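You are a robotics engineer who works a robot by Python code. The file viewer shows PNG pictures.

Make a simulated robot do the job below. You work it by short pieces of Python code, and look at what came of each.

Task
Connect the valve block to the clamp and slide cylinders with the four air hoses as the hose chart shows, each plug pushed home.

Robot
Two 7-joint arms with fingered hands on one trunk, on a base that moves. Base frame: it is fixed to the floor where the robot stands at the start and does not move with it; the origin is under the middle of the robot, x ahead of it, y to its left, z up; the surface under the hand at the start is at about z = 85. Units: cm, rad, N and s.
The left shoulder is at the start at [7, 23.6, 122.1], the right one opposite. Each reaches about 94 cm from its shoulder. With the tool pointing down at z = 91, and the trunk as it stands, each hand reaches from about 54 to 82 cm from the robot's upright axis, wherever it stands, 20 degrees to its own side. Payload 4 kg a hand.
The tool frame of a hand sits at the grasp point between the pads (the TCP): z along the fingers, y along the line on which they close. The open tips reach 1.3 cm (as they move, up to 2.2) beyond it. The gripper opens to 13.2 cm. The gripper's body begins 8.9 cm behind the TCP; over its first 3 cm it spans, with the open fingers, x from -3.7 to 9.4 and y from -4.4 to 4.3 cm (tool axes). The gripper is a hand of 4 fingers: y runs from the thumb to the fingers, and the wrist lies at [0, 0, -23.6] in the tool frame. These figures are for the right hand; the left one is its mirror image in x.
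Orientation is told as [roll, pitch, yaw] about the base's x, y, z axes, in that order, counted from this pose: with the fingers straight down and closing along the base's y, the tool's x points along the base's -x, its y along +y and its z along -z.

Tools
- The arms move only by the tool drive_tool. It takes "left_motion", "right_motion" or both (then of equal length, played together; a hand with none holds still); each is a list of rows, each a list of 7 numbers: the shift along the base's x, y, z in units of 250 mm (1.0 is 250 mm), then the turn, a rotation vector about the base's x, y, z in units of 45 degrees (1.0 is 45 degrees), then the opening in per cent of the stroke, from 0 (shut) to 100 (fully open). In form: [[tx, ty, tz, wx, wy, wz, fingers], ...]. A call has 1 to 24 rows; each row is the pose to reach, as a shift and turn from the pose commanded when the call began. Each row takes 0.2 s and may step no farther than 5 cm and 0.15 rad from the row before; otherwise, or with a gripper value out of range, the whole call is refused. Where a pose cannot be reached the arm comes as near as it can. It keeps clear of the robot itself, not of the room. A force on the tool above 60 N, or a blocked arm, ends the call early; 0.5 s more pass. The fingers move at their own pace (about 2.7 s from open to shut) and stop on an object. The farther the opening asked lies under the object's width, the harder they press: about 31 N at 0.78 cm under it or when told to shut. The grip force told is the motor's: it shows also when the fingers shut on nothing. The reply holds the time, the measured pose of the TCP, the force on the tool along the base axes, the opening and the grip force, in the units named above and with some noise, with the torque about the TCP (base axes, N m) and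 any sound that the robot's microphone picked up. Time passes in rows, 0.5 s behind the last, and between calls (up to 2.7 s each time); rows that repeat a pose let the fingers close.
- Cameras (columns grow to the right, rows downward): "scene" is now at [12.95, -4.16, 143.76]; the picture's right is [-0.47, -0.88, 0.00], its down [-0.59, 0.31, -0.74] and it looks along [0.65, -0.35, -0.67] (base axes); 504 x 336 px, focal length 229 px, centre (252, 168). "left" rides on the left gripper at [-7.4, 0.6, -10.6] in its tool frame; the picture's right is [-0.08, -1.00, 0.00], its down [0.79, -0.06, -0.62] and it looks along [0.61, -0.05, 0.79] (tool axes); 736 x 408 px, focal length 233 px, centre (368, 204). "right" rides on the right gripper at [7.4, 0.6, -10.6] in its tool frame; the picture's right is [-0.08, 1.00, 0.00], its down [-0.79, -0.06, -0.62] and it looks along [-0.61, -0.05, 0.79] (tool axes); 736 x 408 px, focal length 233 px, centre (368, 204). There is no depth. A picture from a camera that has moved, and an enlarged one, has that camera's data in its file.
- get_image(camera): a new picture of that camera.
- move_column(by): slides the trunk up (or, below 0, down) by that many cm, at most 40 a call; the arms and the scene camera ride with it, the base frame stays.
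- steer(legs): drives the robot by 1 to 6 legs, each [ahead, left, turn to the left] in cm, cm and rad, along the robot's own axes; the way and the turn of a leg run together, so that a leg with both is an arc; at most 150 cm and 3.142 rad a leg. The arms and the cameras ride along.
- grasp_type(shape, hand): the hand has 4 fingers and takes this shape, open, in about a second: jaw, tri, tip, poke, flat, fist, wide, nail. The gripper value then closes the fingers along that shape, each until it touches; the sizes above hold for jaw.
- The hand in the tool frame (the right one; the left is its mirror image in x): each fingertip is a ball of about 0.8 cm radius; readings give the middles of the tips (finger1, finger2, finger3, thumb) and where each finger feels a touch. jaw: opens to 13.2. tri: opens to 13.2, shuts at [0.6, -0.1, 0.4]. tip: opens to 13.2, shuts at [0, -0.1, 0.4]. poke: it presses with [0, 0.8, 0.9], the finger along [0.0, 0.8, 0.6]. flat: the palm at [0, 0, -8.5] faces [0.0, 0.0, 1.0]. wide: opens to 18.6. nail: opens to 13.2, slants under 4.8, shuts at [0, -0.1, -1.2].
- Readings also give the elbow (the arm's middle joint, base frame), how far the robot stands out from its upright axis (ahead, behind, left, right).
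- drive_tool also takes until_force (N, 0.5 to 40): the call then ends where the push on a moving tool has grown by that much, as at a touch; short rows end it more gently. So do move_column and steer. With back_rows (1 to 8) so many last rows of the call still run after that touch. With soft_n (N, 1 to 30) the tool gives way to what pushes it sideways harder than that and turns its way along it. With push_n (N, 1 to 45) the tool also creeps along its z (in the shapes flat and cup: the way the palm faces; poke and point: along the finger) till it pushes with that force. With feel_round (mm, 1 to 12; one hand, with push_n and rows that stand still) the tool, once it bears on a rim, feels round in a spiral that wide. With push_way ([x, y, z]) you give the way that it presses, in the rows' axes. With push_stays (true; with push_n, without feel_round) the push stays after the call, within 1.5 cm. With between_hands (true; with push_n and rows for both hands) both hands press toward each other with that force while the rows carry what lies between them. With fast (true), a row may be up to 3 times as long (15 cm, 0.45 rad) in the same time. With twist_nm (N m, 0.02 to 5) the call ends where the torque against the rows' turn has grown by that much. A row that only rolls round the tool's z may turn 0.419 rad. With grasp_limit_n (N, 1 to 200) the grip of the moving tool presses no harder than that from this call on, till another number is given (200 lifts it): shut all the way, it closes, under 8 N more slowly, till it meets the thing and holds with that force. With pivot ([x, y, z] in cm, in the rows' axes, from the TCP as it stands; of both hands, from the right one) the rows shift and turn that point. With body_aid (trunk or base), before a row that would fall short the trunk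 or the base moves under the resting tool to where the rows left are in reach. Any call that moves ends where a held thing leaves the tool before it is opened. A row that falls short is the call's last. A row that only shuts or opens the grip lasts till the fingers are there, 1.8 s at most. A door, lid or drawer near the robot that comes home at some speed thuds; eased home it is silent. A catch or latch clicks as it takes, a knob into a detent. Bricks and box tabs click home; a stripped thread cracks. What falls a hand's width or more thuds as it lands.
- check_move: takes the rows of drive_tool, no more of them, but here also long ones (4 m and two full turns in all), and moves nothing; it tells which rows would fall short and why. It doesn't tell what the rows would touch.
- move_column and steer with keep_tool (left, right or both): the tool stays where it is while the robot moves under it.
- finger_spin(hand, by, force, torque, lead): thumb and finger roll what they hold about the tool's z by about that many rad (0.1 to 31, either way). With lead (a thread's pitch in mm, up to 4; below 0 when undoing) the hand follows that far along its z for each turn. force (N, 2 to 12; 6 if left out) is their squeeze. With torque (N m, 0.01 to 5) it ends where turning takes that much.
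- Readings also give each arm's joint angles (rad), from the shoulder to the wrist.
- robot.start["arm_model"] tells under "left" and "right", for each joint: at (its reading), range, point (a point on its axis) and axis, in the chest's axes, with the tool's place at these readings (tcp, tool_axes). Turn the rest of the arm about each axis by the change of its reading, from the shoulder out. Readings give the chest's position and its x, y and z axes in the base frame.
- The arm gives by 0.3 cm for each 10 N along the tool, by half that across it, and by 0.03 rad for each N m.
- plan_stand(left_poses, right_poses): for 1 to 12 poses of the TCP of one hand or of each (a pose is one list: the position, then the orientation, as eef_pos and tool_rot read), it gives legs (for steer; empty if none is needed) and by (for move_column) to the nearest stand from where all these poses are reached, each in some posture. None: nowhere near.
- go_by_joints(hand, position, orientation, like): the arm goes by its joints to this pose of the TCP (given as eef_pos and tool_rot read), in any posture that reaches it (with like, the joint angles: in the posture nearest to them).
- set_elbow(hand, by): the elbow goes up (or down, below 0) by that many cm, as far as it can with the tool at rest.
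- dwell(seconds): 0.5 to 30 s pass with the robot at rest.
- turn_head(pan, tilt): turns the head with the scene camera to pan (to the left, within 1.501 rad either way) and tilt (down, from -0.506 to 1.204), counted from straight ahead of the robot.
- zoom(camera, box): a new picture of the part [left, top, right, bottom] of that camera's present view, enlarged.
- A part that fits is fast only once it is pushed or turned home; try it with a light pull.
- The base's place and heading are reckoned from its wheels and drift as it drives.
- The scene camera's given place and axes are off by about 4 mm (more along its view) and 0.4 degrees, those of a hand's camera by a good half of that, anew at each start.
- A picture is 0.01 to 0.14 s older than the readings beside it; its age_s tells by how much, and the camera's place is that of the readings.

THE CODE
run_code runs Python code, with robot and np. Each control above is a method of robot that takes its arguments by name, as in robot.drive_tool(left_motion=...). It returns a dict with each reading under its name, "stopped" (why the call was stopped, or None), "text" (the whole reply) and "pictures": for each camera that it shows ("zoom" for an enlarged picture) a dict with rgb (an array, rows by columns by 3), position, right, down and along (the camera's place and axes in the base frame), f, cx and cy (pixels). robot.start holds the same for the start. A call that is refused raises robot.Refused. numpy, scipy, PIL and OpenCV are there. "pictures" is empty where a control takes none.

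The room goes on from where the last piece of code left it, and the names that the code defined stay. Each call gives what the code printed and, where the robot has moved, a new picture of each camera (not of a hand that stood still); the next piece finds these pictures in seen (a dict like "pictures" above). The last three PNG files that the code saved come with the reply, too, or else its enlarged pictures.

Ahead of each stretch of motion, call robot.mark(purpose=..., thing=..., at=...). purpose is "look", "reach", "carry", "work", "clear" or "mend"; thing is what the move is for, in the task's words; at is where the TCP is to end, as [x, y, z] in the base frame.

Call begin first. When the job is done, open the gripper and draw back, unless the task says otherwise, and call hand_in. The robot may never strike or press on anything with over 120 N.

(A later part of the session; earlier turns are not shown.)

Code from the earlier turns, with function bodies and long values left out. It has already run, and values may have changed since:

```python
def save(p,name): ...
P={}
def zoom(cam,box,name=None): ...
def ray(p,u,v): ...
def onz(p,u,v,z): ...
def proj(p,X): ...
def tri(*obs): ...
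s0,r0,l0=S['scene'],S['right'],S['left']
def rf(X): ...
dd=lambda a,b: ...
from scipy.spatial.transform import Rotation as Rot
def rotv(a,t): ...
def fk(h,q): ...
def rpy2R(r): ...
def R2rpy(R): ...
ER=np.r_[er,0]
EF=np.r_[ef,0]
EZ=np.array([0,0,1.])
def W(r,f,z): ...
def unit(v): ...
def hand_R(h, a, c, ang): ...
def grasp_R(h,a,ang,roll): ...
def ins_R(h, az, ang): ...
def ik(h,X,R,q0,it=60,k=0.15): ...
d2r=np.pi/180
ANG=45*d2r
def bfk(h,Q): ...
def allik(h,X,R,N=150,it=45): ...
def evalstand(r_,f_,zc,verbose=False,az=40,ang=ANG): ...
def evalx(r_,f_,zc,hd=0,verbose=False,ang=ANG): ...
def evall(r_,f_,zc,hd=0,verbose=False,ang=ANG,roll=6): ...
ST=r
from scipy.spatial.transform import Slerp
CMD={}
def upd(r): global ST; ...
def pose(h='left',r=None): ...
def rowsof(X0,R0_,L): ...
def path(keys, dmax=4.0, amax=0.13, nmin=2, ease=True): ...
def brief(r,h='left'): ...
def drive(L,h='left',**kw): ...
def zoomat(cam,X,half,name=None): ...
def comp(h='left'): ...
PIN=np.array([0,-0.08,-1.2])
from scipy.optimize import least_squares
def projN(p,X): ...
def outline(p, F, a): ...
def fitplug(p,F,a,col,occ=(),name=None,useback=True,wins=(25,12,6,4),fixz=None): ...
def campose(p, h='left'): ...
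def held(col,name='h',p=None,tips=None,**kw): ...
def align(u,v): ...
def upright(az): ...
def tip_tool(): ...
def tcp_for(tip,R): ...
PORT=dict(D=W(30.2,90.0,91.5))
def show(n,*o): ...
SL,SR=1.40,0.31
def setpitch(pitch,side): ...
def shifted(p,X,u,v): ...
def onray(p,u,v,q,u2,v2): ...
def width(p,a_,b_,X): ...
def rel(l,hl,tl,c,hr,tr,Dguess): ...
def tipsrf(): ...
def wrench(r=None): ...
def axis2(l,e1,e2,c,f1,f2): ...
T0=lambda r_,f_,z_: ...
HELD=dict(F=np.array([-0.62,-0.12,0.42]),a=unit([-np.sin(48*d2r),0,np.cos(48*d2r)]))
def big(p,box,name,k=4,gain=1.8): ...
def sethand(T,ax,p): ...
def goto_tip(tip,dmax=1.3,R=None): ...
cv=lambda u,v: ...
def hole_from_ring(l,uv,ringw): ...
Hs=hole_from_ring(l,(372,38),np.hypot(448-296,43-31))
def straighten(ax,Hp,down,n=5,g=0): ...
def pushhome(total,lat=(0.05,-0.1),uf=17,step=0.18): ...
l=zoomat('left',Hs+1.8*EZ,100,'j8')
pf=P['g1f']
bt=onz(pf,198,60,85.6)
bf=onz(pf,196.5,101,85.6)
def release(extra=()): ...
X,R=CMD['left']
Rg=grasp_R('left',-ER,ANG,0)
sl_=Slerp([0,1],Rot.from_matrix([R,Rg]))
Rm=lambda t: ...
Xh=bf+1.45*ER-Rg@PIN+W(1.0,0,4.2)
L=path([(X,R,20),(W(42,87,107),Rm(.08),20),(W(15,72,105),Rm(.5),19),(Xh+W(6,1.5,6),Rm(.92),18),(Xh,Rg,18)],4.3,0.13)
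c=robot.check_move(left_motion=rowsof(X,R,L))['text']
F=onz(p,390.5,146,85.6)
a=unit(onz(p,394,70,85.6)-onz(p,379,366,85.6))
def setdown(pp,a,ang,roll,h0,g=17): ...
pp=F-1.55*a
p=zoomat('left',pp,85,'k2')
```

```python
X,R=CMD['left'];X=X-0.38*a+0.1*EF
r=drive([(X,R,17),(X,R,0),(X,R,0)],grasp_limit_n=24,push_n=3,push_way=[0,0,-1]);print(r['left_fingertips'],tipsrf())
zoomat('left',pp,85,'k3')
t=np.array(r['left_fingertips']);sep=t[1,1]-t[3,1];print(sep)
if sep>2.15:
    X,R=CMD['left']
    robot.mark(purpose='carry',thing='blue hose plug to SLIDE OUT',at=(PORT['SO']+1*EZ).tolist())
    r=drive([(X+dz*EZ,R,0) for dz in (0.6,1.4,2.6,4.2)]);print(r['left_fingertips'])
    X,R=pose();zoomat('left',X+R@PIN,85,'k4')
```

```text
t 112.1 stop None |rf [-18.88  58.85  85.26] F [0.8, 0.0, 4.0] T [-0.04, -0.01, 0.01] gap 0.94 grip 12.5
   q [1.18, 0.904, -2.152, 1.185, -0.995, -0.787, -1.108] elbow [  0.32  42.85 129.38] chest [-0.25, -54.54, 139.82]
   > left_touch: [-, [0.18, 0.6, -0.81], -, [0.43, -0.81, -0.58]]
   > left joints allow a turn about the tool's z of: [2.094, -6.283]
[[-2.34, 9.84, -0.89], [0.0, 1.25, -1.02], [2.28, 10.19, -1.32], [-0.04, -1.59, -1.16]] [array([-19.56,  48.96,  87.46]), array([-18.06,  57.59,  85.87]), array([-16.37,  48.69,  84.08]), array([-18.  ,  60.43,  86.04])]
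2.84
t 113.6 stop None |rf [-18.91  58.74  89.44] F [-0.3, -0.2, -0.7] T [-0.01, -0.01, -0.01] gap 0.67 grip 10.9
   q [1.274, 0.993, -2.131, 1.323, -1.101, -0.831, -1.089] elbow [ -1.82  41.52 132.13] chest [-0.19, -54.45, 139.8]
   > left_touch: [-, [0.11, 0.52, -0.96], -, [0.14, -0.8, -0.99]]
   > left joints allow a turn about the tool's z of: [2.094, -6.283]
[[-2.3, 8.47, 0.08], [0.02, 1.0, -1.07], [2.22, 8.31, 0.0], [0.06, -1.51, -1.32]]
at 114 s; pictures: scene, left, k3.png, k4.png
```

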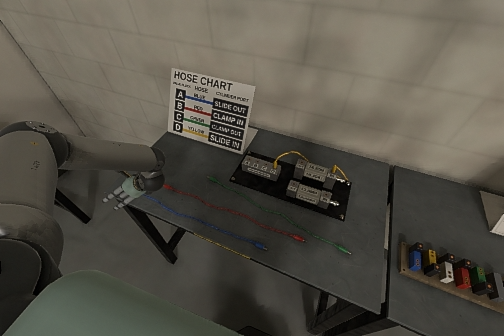

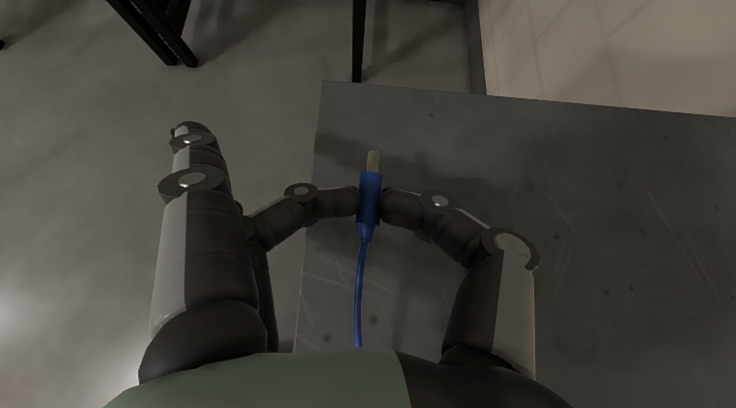

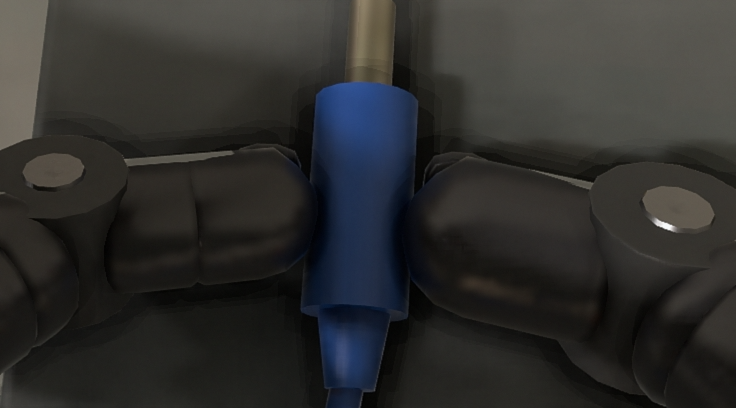

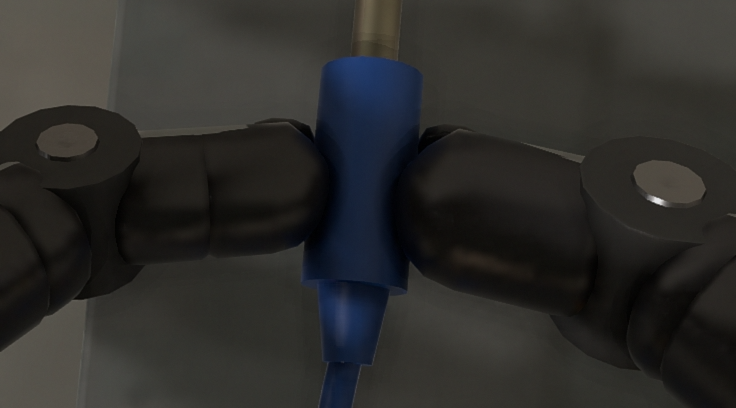

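```python
PORT['SO']=W(39.5,95.65,92.9)
def defheld(pitch,F=(-0.6,-0.1,0.25)):
    global HELD
    HELD=dict(F=np.array(F),a=unit([-np.sin(pitch*d2r),-0.02,np.cos(pitch*d2r)]))
defheld(40,(-0.55,-0.15,0.3))
Ri=upright(55);Xi=tcp_for(PORT['SO']+3*EZ,Ri)
X,R=CMD['left'];sl_=Slerp([0,1],Rot.from_matrix([R,Ri]));Rm=lambda t:sl_(t).as_matrix()
keys=[(X,R,0),(W(-13,61,100),Rm(.08),0),(W(5,69,113),Rm(.35),0),(W(28,85,114),Rm(.8),0),(Xi+W(-1,-1,6),Rm(.99),0),(Xi,Ri,0)]
L=path(keys,4.3,0.12);print(len(L))
c=robot.check_move(left_motion=rowsof(X,R,L))['text'];print(c)
robot.mark(purpose='carry',thing='blue hose plug to SLIDE OUT',at=tcp_for(PORT['SO']-SL*EZ,Ri).tolist())
if 'every row' in c:
    r=drive(L);print(r['left_fingertips'])
    zoomat('left',PORT['SO']+4*EZ,165,'m1');zoomat('right',PORT['SO']+3.5*EZ,36,'m1r');zoom('scene',[215,130,365,265],'b')
```

```text
22
every row is in reach
left fingertips at the last pose, as now bent (base frame): [[67.7, -74.2, 96.3], [74.5, -70.7, 98.6], [70.4, -76.8, 99.1], [76.5, -69.2, 98.7]]
t 119.6 stop None |rf [39.84 95.71 97.54] F [0.4, 0.2, 0.3] T [-0.01, 0.0, 0.05] gap 0.3 grip 10.8
   q [1.4, 0.351, -1.902, 1.028, -0.454, 0.037, 0.07] elbow [ 15.52  56.   132.95] chest [-0.04, -54.89, 139.79]
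   > left_touch: [-, [0.05, 0.52, -0.68], -, [0.07, -0.78, -0.67]]
   > left joints allow a turn about the tool's z of: [3.491, -5.061]
[[-2.3, 8.82, -0.14], [0.0, 1.0, -0.96], [2.37, 7.78, 0.45], [0.02, -1.44, -1.19]]
at 120 s; pictures: scene, left, m1.png, m1r.png, b.png
```

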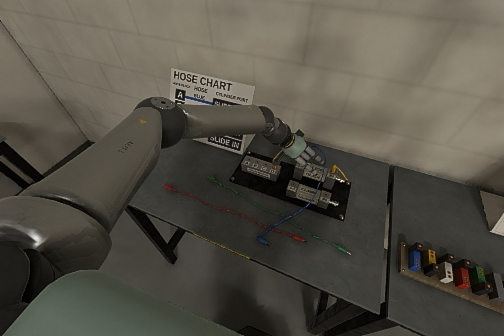

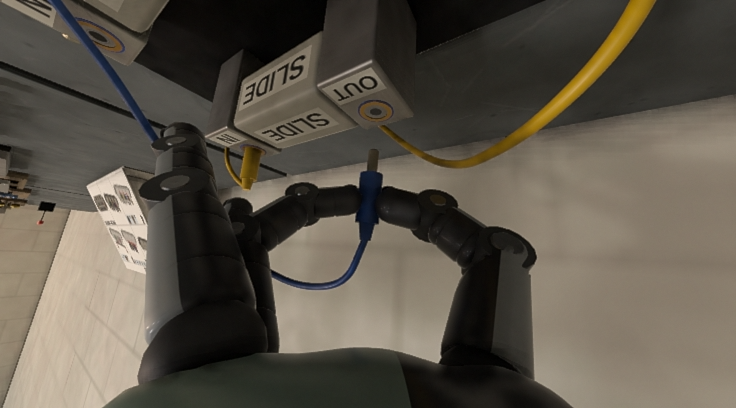

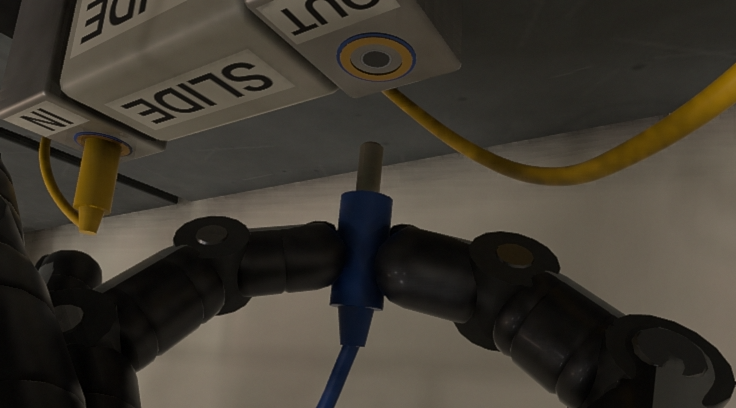

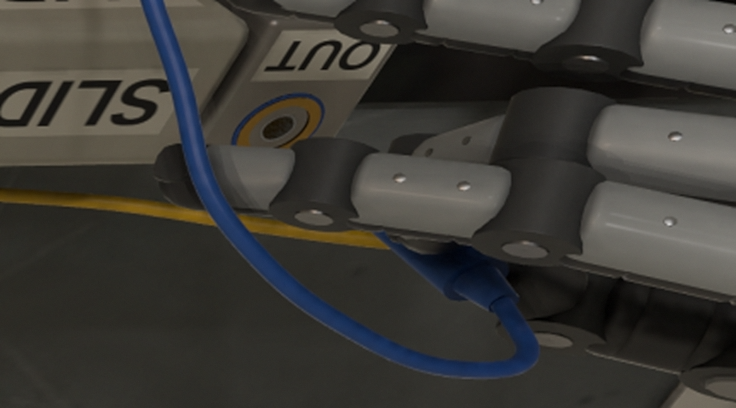

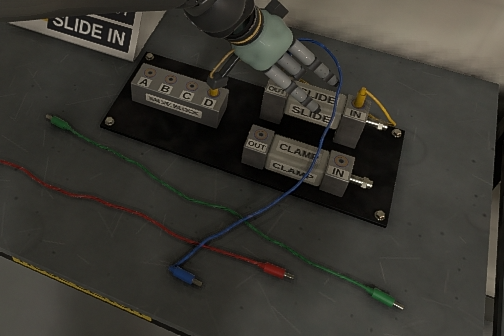

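```python
l=zoom('left',[265,95,505,250],'m2');c=zoomat('right',PORT['SO']+6*EZ,30,'m2r')
big(c,(250,110,550,340),'b',4,2.6)
print(l['f'])
```

```text
613.3
at 120 s; pictures: m2.png, m2r.png, b.png
```

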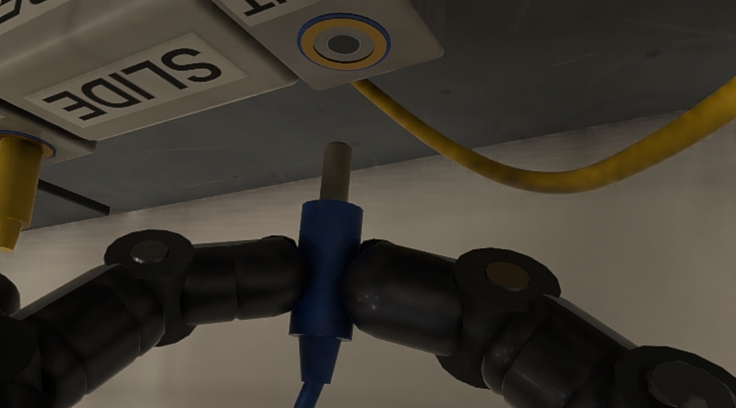

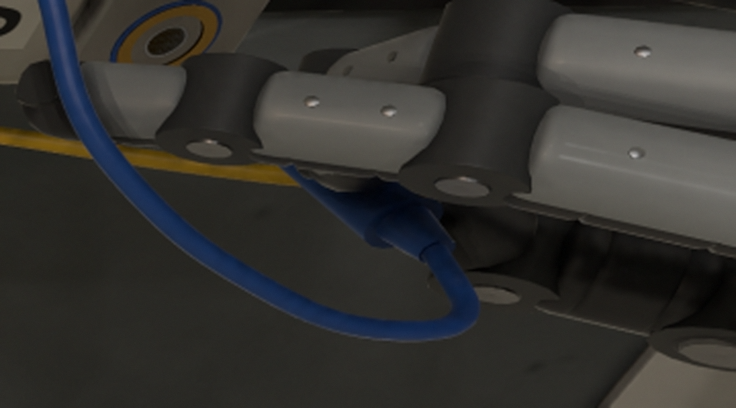

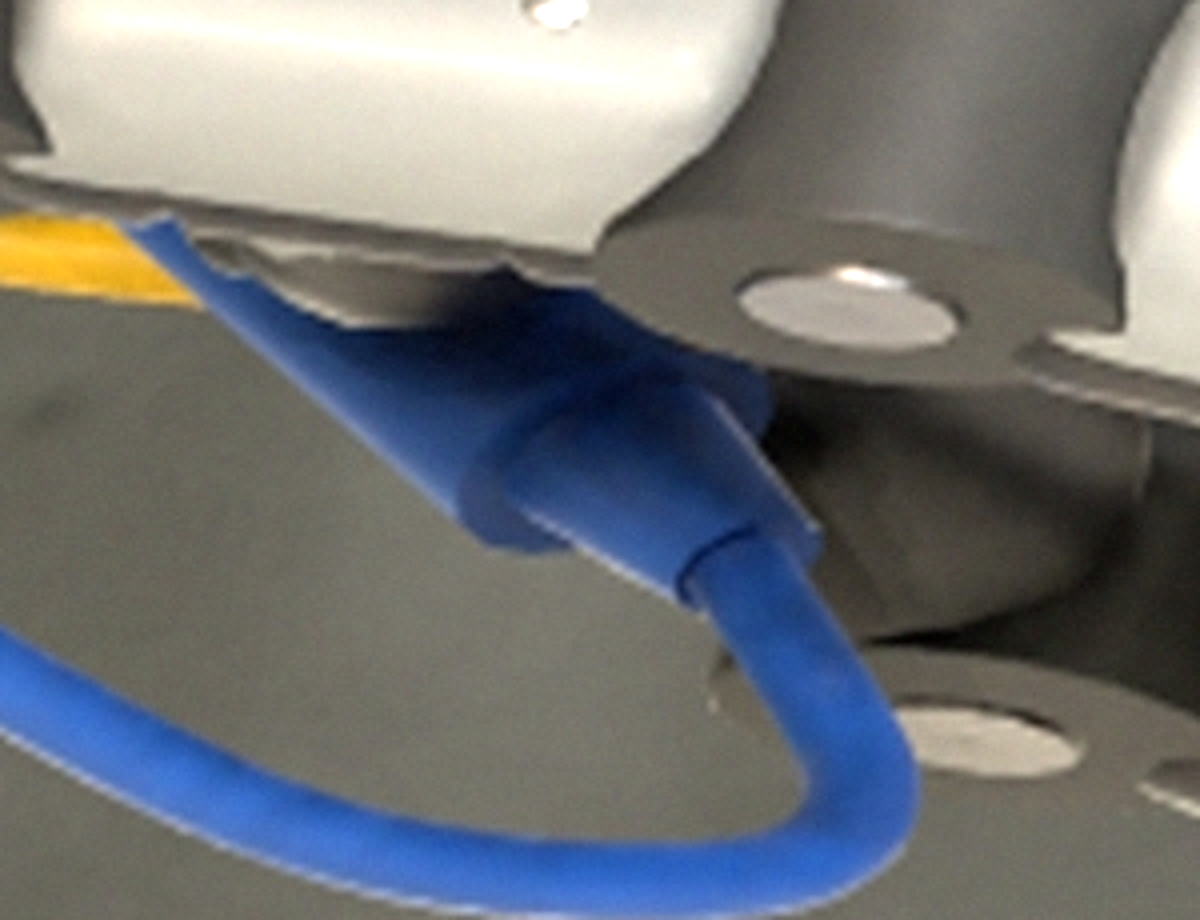

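```python
cv=lambda u,v:(250+u/4,110+v/4)
ax=axis2(l,(338.5,146),(315.5,380),c,cv(125,230),cv(460,520))
X,R=pose();at=R.T@-ax;print('pitch',np.degrees(np.arctan2(-at[0],at[2])),'side',np.degrees(np.arcsin(at[1])))
Hs=hole_from_ring(l,(343.5,44),np.hypot(391-297,44-40));print('hole',rf(Hs))
c2=shifted(c,Hs,166,42)
Cn,e=onray(l,315.5,380,c2,*cv(750,567));print('cone',rf(Cn),e)
LT=5.02
o,d=ray(l,338.5,146);T=o+d*((Cn-LT*ax-o)@d);print('tip',rf(T),rf(Cn-LT*ax))
dF=2.1/1.63*l['f']/np.hypot(363.5-302,210-205);o,d=ray(l,332.7,207);print('by size',rf(o+d*dF/(d@np.array(l['along']))-1.4*ax))
```

```text
up axis rfz [0.052, 0.029, 0.998] tilt 3.449079923841462
pitch 42.93800102289882 side -2.506713292204016
hole [39.54 95.62 92.88]
cone [ 39.66  95.64 100.33] [-1.91 -3.35]
tip [39.42 95.52 95.4 ] [39.4  95.49 95.32]
by size [39.42 95.53 95.35]
at 120 s; pictures: none, as the robot has not moved
```

```python
PORT['SO']=Hs.copy();sethand(W(39.41,95.52,95.36),ax,l)
r=drive(goto_tip(Hs+0.4*EZ,1.0))
l=zoomat('left',Hs+0.8*EZ,62,'m3');c=zoomat('right',Hs+2.5*EZ,30,'m3r')
```

```text
t 120.7 stop None |rf [39.74 95.92 95.66] F [-0.2, 0.0, -0.4] T [0.0, -0.02, 0.0] gap 0.3 grip 11.1
   q [1.339, 0.36, -1.89, 0.995, -0.365, 0.058, 0.038] elbow [ 15.64  55.36 131.25] chest [-0.04, -54.88, 139.79]
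   > left_touch: [-, [0.02, 0.51, -0.69], -, [0.08, -0.82, -0.65]]
   > left joints allow a turn about the tool's z of: [3.491, -5.061]
at 121 s; pictures: scene, left, m3.png, m3r.png
```

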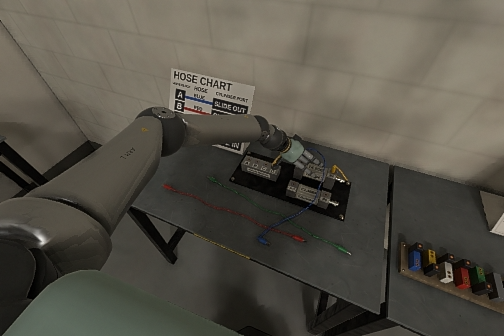

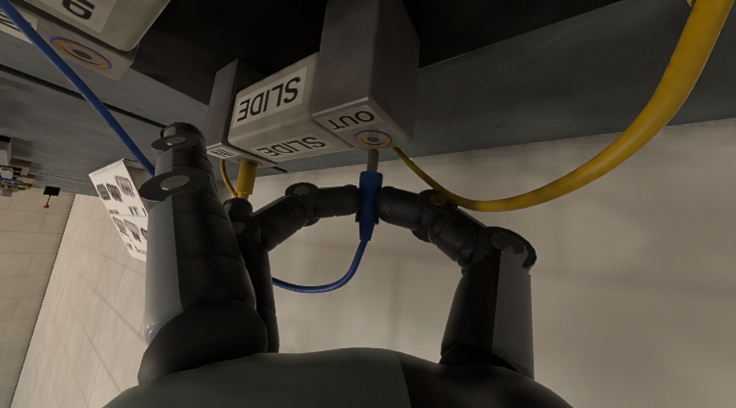

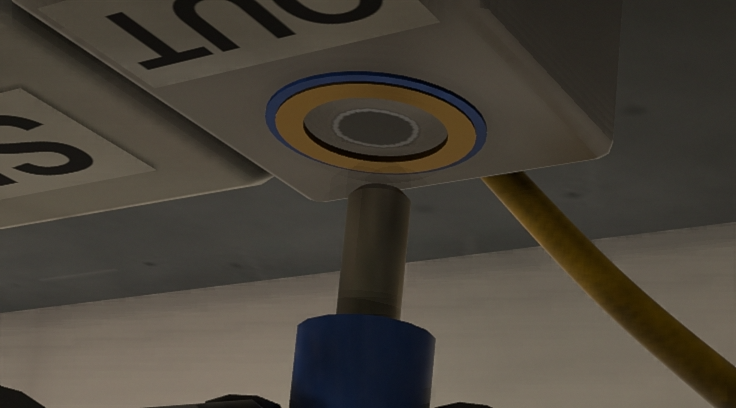

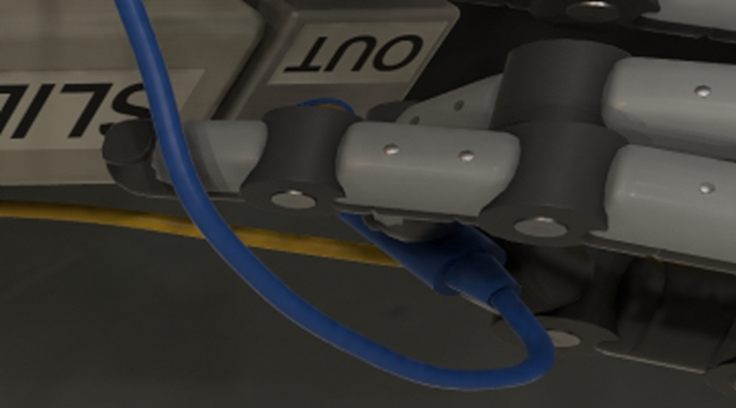

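```python
Hs=hole_from_ring(l,(376,128),np.hypot(488-265,130-116));print(rf(Hs))
ax=axis2(l,(378,195),(361.5,400),c,(340,213),(434,289))
def bysize(l,e1,e2,ax,tipuv=None):
    dF=2.1/1.63*l['f']/np.hypot(e2[0]-e1[0],e2[1]-e1[1]);o,d=ray(l,(e1[0]+e2[0])/2,(e1[1]+e2[1])/2);T=o+d*dF/(d@np.array(l['along']))-1.4*ax
    if tipuv is not None: o,d=ray(l,*tipuv);T=o+d*((T-o)@d)
    return T
T1=bysize(l,(297,324),(436,339),ax,(378,195));print('by size',rf(T1-Hs))
c2=shifted(c,Hs,305,137.5);o,d=ray(l,378,195)
s=least_squares(lambda t:proj(c2,o+d*t[0]+LT*ax)-[505,294],[13.]);print('by right',rf(o+d*s.x[0]-Hs),s.fun)
```

```text
[39.51 95.59 92.94]
up axis rfz [0.002, 0.029, 1.0] tilt 1.6653150352874362
by size [-0.03  0.09  0.63]
by right [-0.05  0.06  0.65] [1.54 4.83]
at 121 s; pictures: none, as the robot has not moved
```

```python
X,R=CMD['left'];X=X+W(0.02,-0.04,0);Xs=pose()[0].copy()
robot.mark(purpose='work',thing='blue hose plug into SLIDE OUT',at=(X-2.05*EZ).tolist())
r=drive([(X-dz*EZ,R,0) for dz in np.arange(0.2,1.3,0.15)],until_force=5,grasp_limit_n=28);wrench()
print(rf(pose()[0]-Xs),r['left_fingertips'])
l=zoomat('left',Hs+2.2*EZ,100,'m4');c=zoomat('right',Hs+2.5*EZ,30,'m4r')
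```

```text
t 122.8 stop None |rf [39.76 95.71 94.67] F [-0.5, -0.4, 4.0] T [-0.04, 0.02, 0.03] gap 0.3 grip 28.0
   q [1.316, 0.342, -1.892, 0.958, -0.351, 0.07, 0.026] elbow [ 15.92  55.54 130.5 ] chest [-0.27, -54.7, 139.84]
   > left_touch: [-, [-0.14, 0.57, -0.4], -, [-0.01, -0.8, -0.53]]
   > left joints allow a turn about the tool's z of: [3.491, -5.061]
   F rfz [ 0.55 -0.33  4.  ] T at pinch [ 0.01 -0.07  0.03] pinch [39.13 95.27 95.46]
[ 0.02 -0.2  -0.99] [[-2.3, 8.82, -0.14], [0.0, 1.0, -0.96], [2.34, 7.72, 0.37], [0.02, -1.44, -1.19]]
at 123 s; pictures: scene, left, m4.png, m4r.png
```

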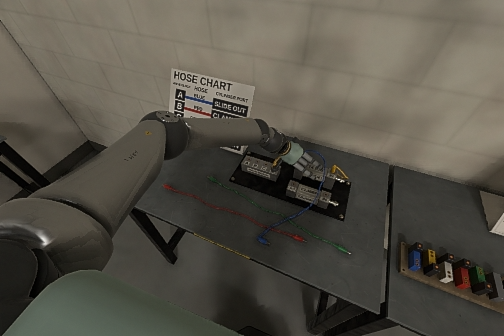

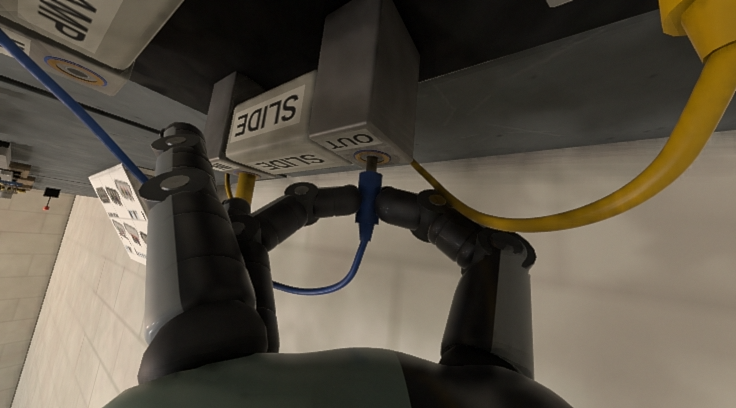

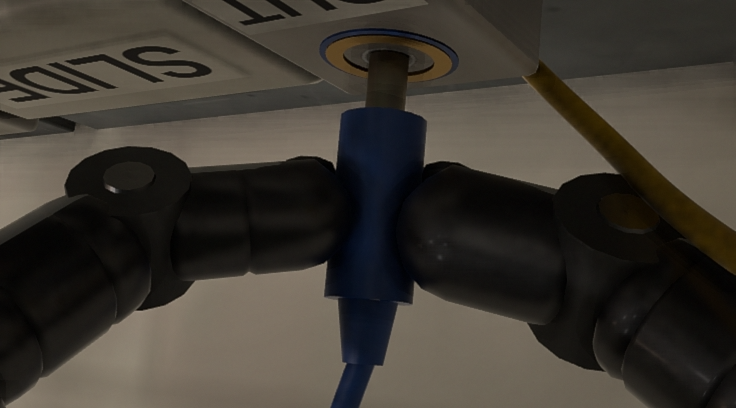

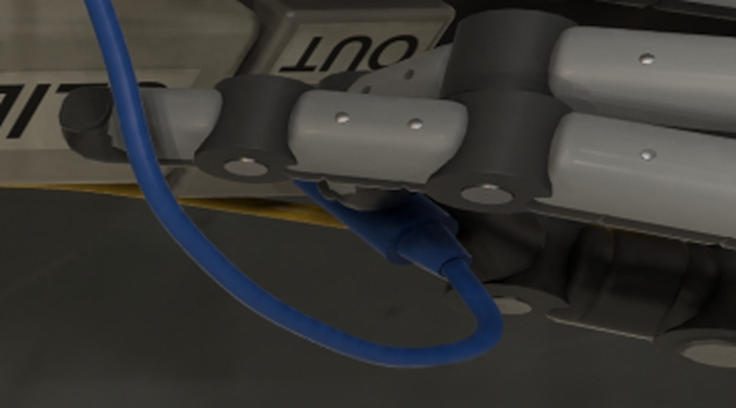

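```python
axis2(l,(389,56),(362.5,362),c,(294,182),(387,259));print(tipsrf())
r=pushhome(2.16,lat=(0.05,-0.15))
l=zoomat('left',Hs+1.8*EZ,100,'m5');c=zoomat('right',Hs+2.5*EZ,30,'m5r')
```

```text
up axis rfz [0.01, 0.033, 0.999] tilt 1.9998684856856668
[array([45.97, 89.13, 93.59]), array([40.17, 94.62, 95.42]), array([47.15, 92.9 , 96.32]), array([38.09, 95.92, 95.49])]
t 125.6 stop None |rf [39.74 95.84 93.63] F [0.7, 1.8, 19.3] T [0.08, 0.04, -0.03] gap 0.32 grip 27.7
   q [1.285, 0.328, -1.888, 0.916, -0.318, 0.08, 0.01] elbow [ 16.6   55.47 129.39] chest [-0.42, -54.76, 140.01]
   > left_touch: [-, [-0.06, 0.58, -0.37], -, [-0.06, -0.81, -0.5]]
   > left joints allow a turn about the tool's z of: [3.491, -5.236]
   > heard: snap
   F rfz [-1.93  0.02 19.3 ] T at pinch [ 0.03 -0.04 -0.02] pinch [39.15 95.33 94.4 ]
[-0.02  0.13 -1.04] [array([46.  , 89.31, 92.53]), array([40.15, 94.74, 94.37]), array([47.12, 93.05, 95.32]), array([38.15, 95.91, 94.42])]
at 126 s; pictures: scene, left, m5.png, m5r.png
```

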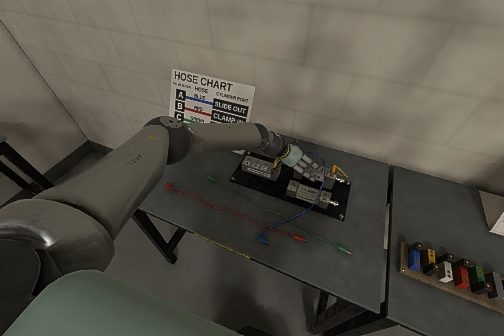

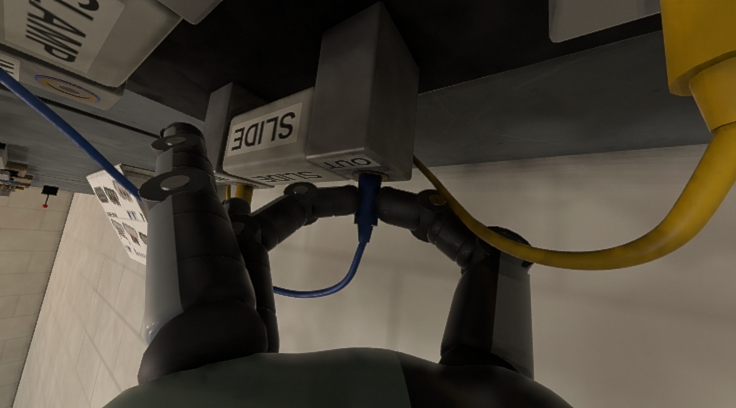

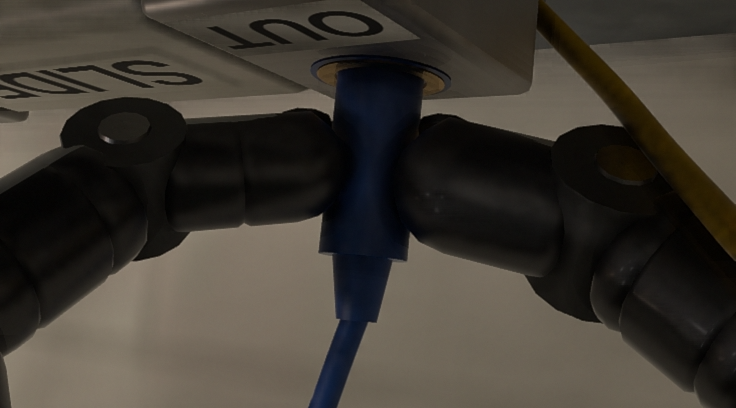

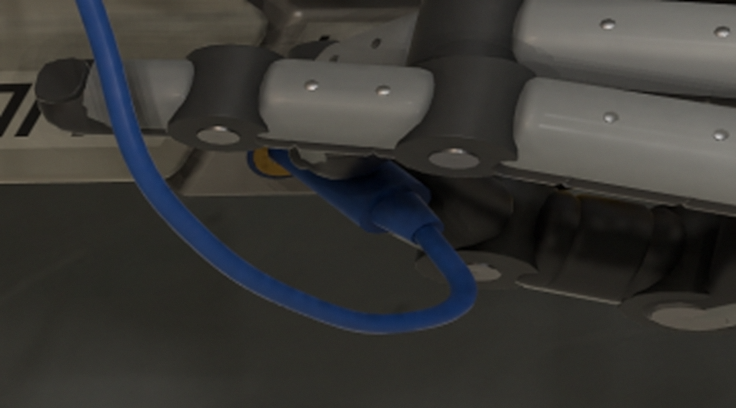

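```python
b=zoom('scene',[240,205,324,261],'b');c=zoom('right',[600,0,736,75],'c')
```

```text
at 126 s; pictures: b.png, c.png
```

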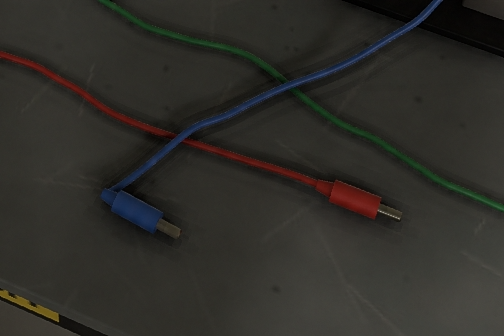

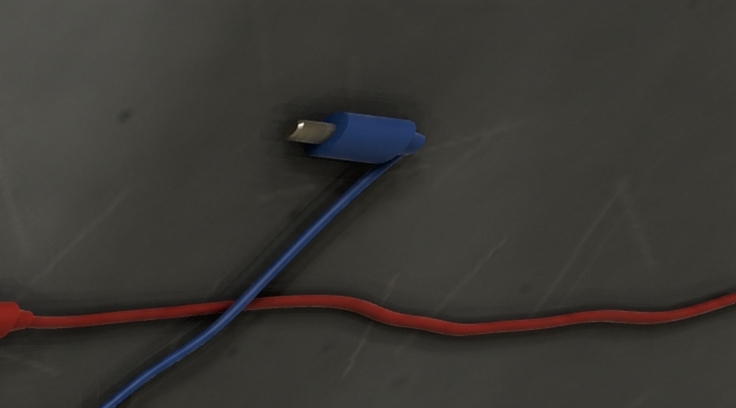

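```python
bt=onz(c,296,131,85.6);bc=onz(c,420,141,85.6);print(rf(bt),rf(bc),rf(onz(b,179,234,85.6)),rf(onz(b,104,195,85.6)))
a=unit(bt-bc);pp=bt-2.9*a+W(0.6,0.3,0)
X,R=CMD['left'];Xm,_=pose()
robot.mark(purpose='clear',thing='blue hose plug in SLIDE OUT',at=(Xm+W(-6,-6,7)).tolist())
r=drive([(Xm-0.2*EZ,R,0),(Xm-0.1*EZ,R,18),(Xm+W(-.8,-1.1,1.0),R,18),(Xm+W(-2.4,-2.8,2.6),R,18),(Xm+W(-4.6,-4.6,4.8),R,18),(Xm+W(-6,-6,7),R,18)])
X,R=CMD['left'];Rg=grasp_R('left',a,40*d2r,7.5*d2r)
sl_=Slerp([0,1],Rot.from_matrix([R,Rg]));Rm=lambda t:sl_(t).as_matrix()
print(np.degrees(Rot.from_matrix(R.T@Rg).as_rotvec()))
Xh=pp-Rg@PIN-1.2*a+4.6*EZ
L=path([(X,R,18),(W(29,80,105),Rm(.25),18),(W(30,68,102),Rm(.68),18),(Xh,Rg,18)],4,0.14);print(len(L))
print(robot.check_move(left_motion=rowsof(X,R,L))['text'])
```

```text
[38.86 61.66 85.6 ] [33.94 61.98 85.6 ] [40.09 62.2  85.6 ] [35.33 62.57 85.6 ]
t 127.4 stop None |rf [ 33.69  89.84 100.33] F [0.9, -1.2, 0.6] T [0.02, -0.01, 0.01] gap 2.55 grip 0.2
   q [1.435, 0.665, -1.894, 1.412, -0.396, -0.045, 0.052] elbow [  6.5  51.2 135.1] chest [-0.11, -54.66, 139.98]
   > left joints allow a turn about the tool's z of: [3.491, -4.712]
[ -10.54  -43.89 -125.88]
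18
every row is in reach
left fingertips at the last pose, as now bent (base frame): [[54.3, -60.4, 93.1], [47.7, -55.8, 90.2], [55.9, -57.8, 89.7], [43.9, -54.0, 89.7]]
at 128 s; pictures: scene, left
```

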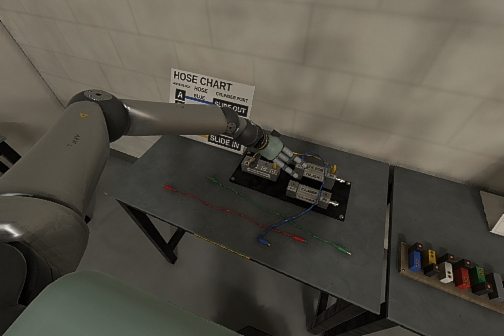

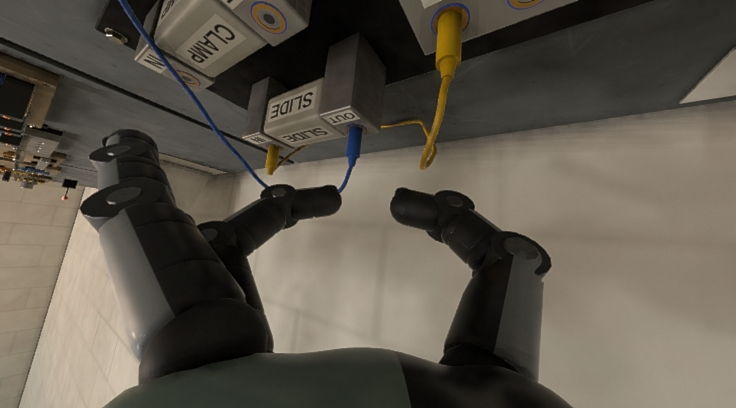

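```python
robot.mark(purpose='reach',thing='blue hose, second plug',at=(pp+0.55*EZ-Rg@PIN).tolist())
r=drive(L);print(tipsrf());p=zoomat('left',pp,100,'n1')
```

```text
t 131.5 stop None |rf [36.28 62.1  89.19] F [-0.6, 0.4, -0.1] T [-0.02, 0.0, -0.01] gap 2.5 grip 0.1
   q [0.967, 0.935, -1.672, 1.634, -0.52, 0.38, 1.962] elbow [ -0.1   40.7  126.38] chest [-0.07, -54.61, 139.87]
   > left joints allow a turn about the tool's z of: [5.236, -1.222]
[array([37.48, 71.81, 93.08]), array([35.56, 64.06, 90.2 ]), array([34.49, 72.46, 89.62]), array([35.13, 59.82, 89.6 ])]
at 132 s; pictures: scene, left, n1.png
```

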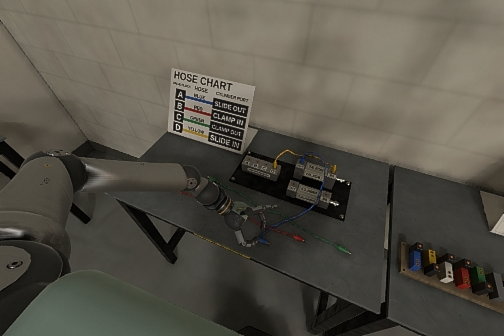

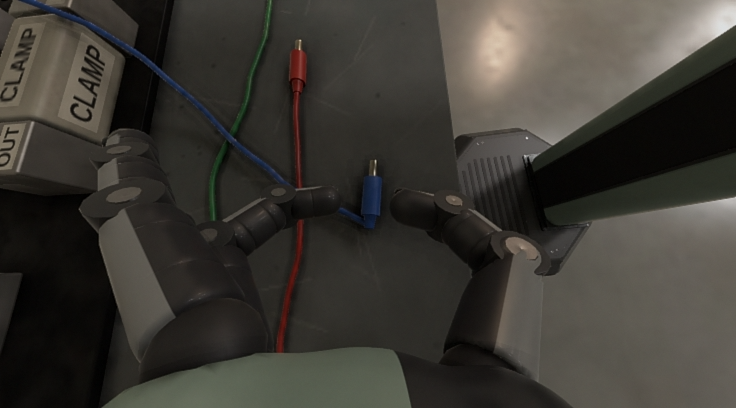

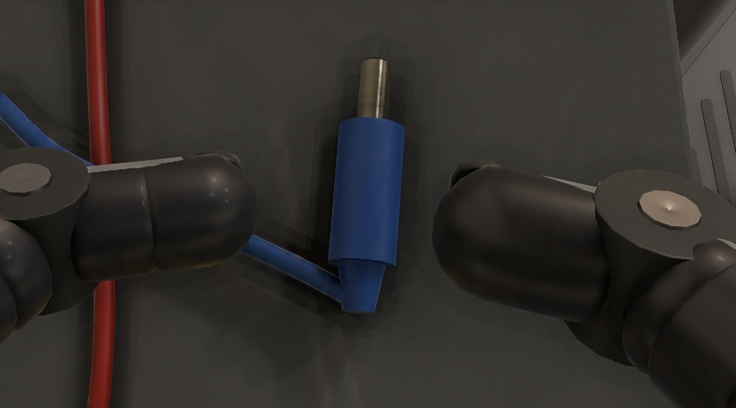

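```python
p=P['n1'];F=onz(p,372,124,85.6);a=unit(onz(p,375,62,85.6)-onz(p,358.5,310,85.6));print(rf(F),rf(a))
pp=F-1.6*a
r=setdown(pp,a,40,7.2,0.55)
p=zoomat('left',pp,85,'n2')
```

```text
[38.16 62.03 85.6 ] [ 1.   -0.09  0.  ]
t 132.7 stop None |rf [37.44 62.42 85.66] F [-0.5, 0.0, -0.5] T [-0.02, 0.03, -0.02] gap 2.33 grip 0.1
   q [0.929, 0.843, -1.684, 1.511, -0.508, 0.405, 1.916] elbow [  1.99  41.92 124.71] chest [-0.08, -54.61, 139.86]
   > left joints allow a turn about the tool's z of: [5.236, -1.222]
t 133.9 stop None |rf [37.52 62.54 85.45] F [-0.7, 0.6, 4.1] T [0.08, 0.03, 0.01] gap 2.33 grip 0.0
   q [0.925, 0.836, -1.684, 1.499, -0.508, 0.408, 1.913] elbow [  2.02  42.18 124.39] chest [-0.24, -54.55, 139.89]
   > left_touch: [-, -, -, [0.55, -2.17, -0.39]]
   > left joints allow a turn about the tool's z of: [5.236, -1.222]
[array([38.99, 72.43, 89.3 ]), array([36.83, 64.51, 86.42]), array([36.13, 72.99, 85.68]), array([36.31, 60.59, 86.09])] [0.   0.14 0.04]
at 134 s; pictures: scene, left, n2.png
```

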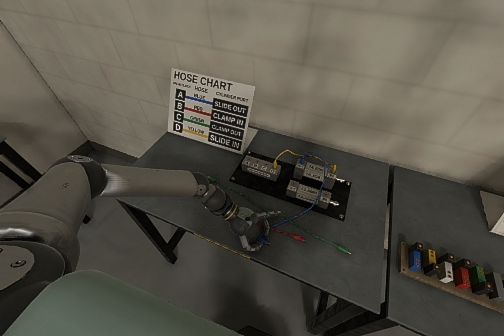

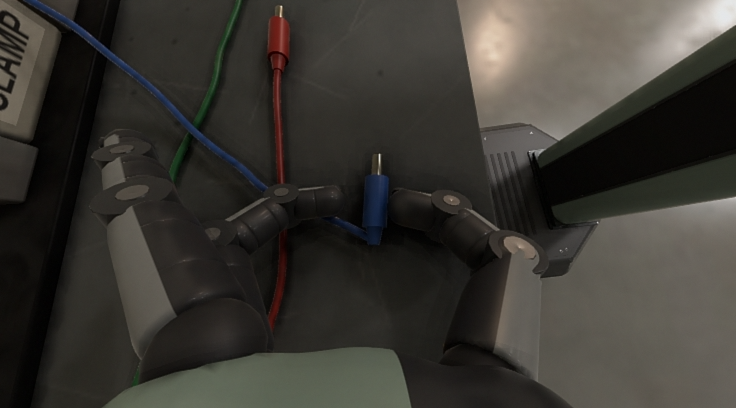

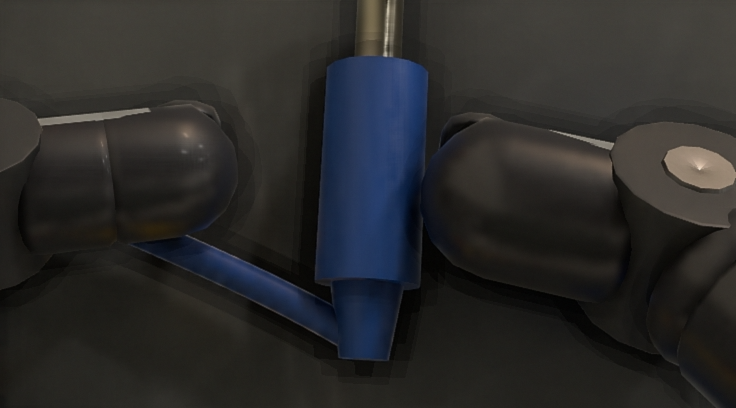

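```python
def closelift(shift,lim=6,thing='',at=None,nm='n'):
    X,R=CMD['left'];X=X+shift
    r=drive([(X,R,12),(X,R,0),(X,R,0)],grasp_limit_n=lim,push_n=4,push_way=[0,0,-1]);print(r['left_fingertips'],tipsrf())
    zoomat('left',pp,85,nm+'3')
    t=np.array(r['left_fingertips']);sep=t[1,1]-t[3,1];print(sep)
    if sep>2.15:
        X,R=CMD['left']
        robot.mark(purpose='carry',thing=thing,at=at)
        r=drive([(X+dz*EZ,R,0) for dz in (0.6,1.4,2.6,4.2)]);print(r['left_fingertips'])
        X,R=pose();zoomat('left',X+R@PIN,85,nm+'4')
    return r
PORT['A']=W(18.55,90.7,90.5)
yy=CMD['left'][1][:,1]*np.array([1,1,0])
r=closelift(-0.25*yy-0.08*a,6,'blue hose plug to valve port A',(PORT['A']+EZ).tolist())
```

```text
t 135.8 stop None |rf [37.36 62.49 85.46] F [0.8, 1.1, 5.0] T [-0.07, -0.41, 0.02] gap 0.9 grip 5.7
   q [0.92, 0.848, -1.682, 1.511, -0.497, 0.4, 1.904] elbow [  1.69  42.04 124.3 ] chest [-0.24, -54.52, 139.89]
   > left_touch: [-, [0.23, 0.55, -0.53], [2.82, 9.75, -0.45], [0.05, -0.7, -0.82]]
   > left joints allow a turn about the tool's z of: [5.236, -1.222]
[[-2.35, 8.25, 0.2], [0.02, 1.06, -1.2], [2.32, 9.81, -0.77], [0.04, -1.43, -1.29]] [array([39.74, 70.24, 88.27]), array([36.52, 63.52, 86.36]), array([36.2 , 72.53, 85.56]), array([36.21, 61.06, 86.05])]
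2.49
t 137.3 stop None |rf [37.37 62.24 89.39] F [0.7, -0.5, 0.7] T [0.02, -0.03, 0.01] gap 0.9 grip 3.3
   q [0.962, 0.909, -1.644, 1.63, -0.557, 0.368, 1.96] elbow [  0.28  41.14 126.19] chest [-0.27, -54.6, 139.79]
   > left_touch: [-, [0.39, 0.42, -0.53], -, [0.26, -0.7, -0.93]]
   > left joints allow a turn about the tool's z of: [5.236, -1.222]
[[-2.31, 8.86, -0.11], [0.02, 1.06, -1.2], [2.24, 8.93, -0.25], [0.03, -1.37, -1.15]]
at 137 s; pictures: scene, left, n3.png, n4.png
```

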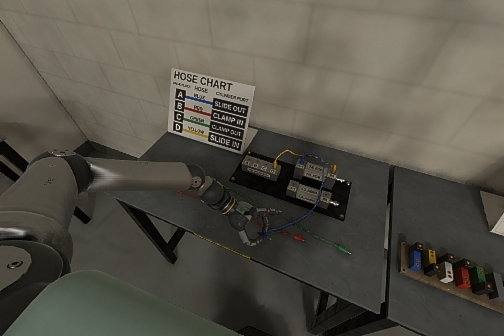

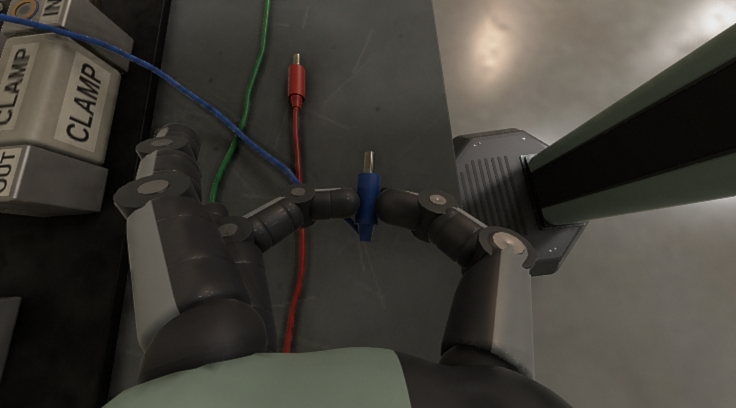

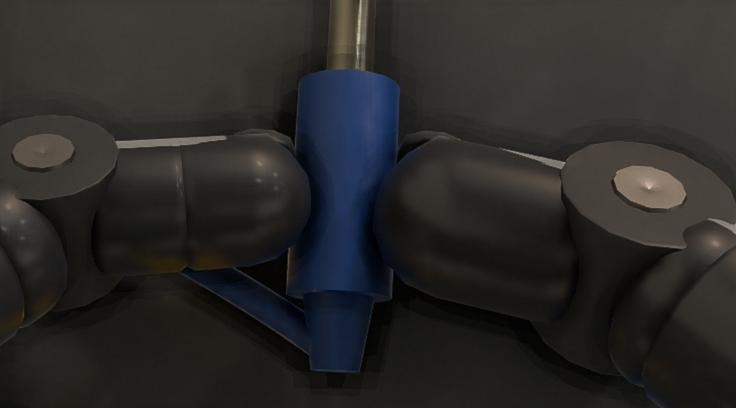

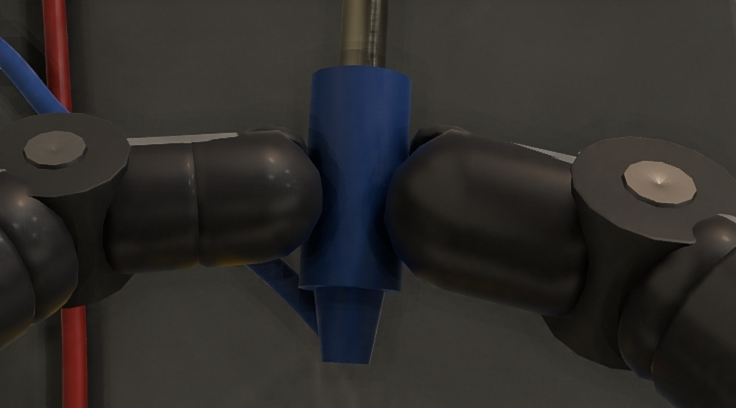

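```python
print(rf(tri((P['s2_chart'],418,25),(s0,255,66),(seen['scene'],253.5,84))[0]))
defheld(45,(-0.6,-0.05,0.45))
X,R=CMD['left'];Ri=upright(52)
sl_=Slerp([0,1],Rot.from_matrix([R,Ri]));Rm=lambda t:sl_(t).as_matrix()
print(np.degrees(Rot.from_matrix(R.T@Ri).as_rotvec()))
keys=[(X,R,0),(W(38.5,65,98),Rm(.13),0),(W(41,74,114),Rm(.4),0),(W(41,91,127),Rm(.7),0),(W(35,103,126),Rm(.9),0),(W(29,106,120),Ri,0)]
L=path(keys,4.3,0.135);print(len(L))
c=robot.check_move(left_motion=rowsof(X,R,L))['text'];print(c)
if 'every row' in c:
    r=drive(L);print(r['left_fingertips'])
    zoomat('right',W(35,98,102),110,'c')
```

```text
[ 12.85 109.5  112.53]
[  9.87  44.79 128.03]
20
every row is in reach
left fingertips at the last pose, as now bent (base frame): [[80.4, -67.6, 118.5], [87.5, -64.2, 120.6], [82.2, -70.3, 121.7], [89.6, -62.8, 120.6]]
t 142.4 stop None |rf [ 29.05 105.71 119.7 ] F [0.3, -0.5, -0.1] T [-0.01, 0.0, 0.03] gap 0.7 grip 3.3
   q [1.707, 0.265, -2.073, 0.546, -0.522, 0.641, 0.066] elbow [ 18.29  57.5  142.99] chest [-0.2, -54.73, 139.72]
   > left_touch: [-, [0.4, 0.64, -0.34], -, [0.48, -0.71, -0.39]]
   > left joints allow a turn about the tool's z of: [3.491, -3.142]
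[[-2.25, 9.01, -0.33], [-0.06, 1.08, -1.11], [2.33, 8.93, -0.24], [0.03, -1.37, -1.15]]
at 142 s; pictures: scene, left, c.png
```

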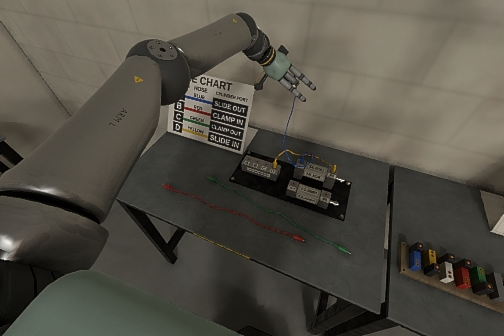

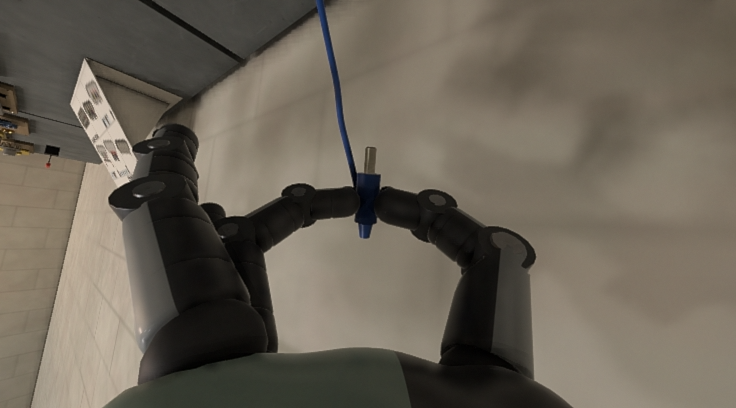

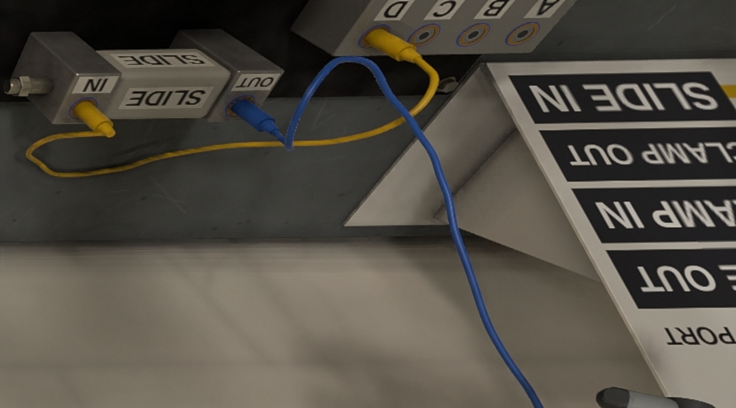

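```python
b=zoom('scene',[235,90,370,190],'b')
X,R=pose();zoomat('left',X+R@PIN,85,'n5')
```

```text
at 142 s; pictures: b.png, n5.png
```

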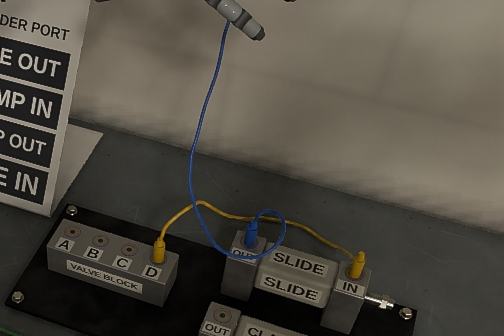

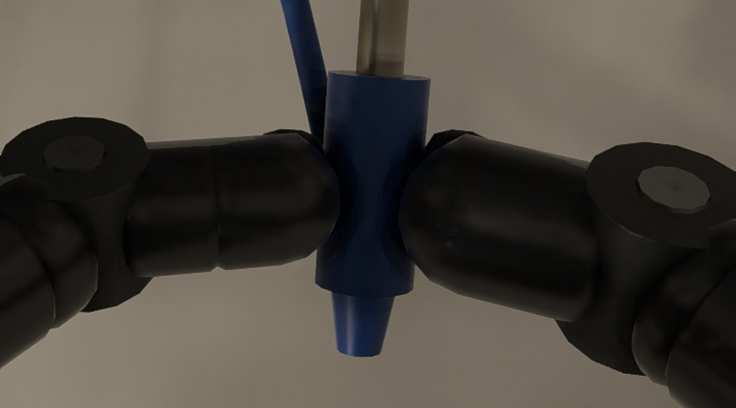

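```python
defheld(53,(-0.72,-0.02,0.42))
X,R=CMD['left'];Ri=upright(52);Xi=tcp_for(PORT['A']+2.5*EZ,Ri)
sl_=Slerp([0,1],Rot.from_matrix([R,Ri]));Rm=lambda t:sl_(t).as_matrix()
keys=[(X,R,0),(W(26,104,110),Rm(.4),0),(W(22.5,100,101),Rm(.8),0),(Xi+W(1.2,3.3,1.2),Ri,0),(Xi,Ri,0)]
L=path(keys,2.4,0.1);print(len(L))
c=robot.check_move(left_motion=rowsof(X,R,L))['text'];print(c)
if 'every row' in c:
    r=drive(L);print(r['left_fingertips'])
    l=zoom('left',[265,85,505,250],'o1');c=zoomat('right',PORT['A']+4*EZ,34,'o1r');zoom('scene',[225,120,360,210],'b')
```

```text
15
every row is in reach
left fingertips at the last pose, as now bent (base frame): [[69.8, -52.7, 93.5], [76.9, -49.1, 95.7], [71.3, -55.0, 97.2], [79.0, -47.7, 95.7]]
t 146.4 stop None |rf [18.75 90.42 95.02] F [-0.9, 1.0, -0.1] T [-0.02, -0.02, -0.03] gap 0.71 grip 2.5
   q [1.265, 0.806, -1.955, 1.127, -0.026, 0.323, -0.155] elbow [  2.55  46.8  130.97] chest [-0.21, -54.57, 139.74]
   > left_touch: [-, [0.39, 0.52, -0.39], -, [0.42, -0.69, -0.4]]
   > left joints allow a turn about the tool's z of: [3.142, -6.283]
[[-2.25, 9.01, -0.33], [-0.06, 1.08, -1.11], [2.33, 8.93, -0.24], [0.03, -1.37, -1.15]]
at 146 s; pictures: scene, left, o1.png, o1r.png, b.png
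```

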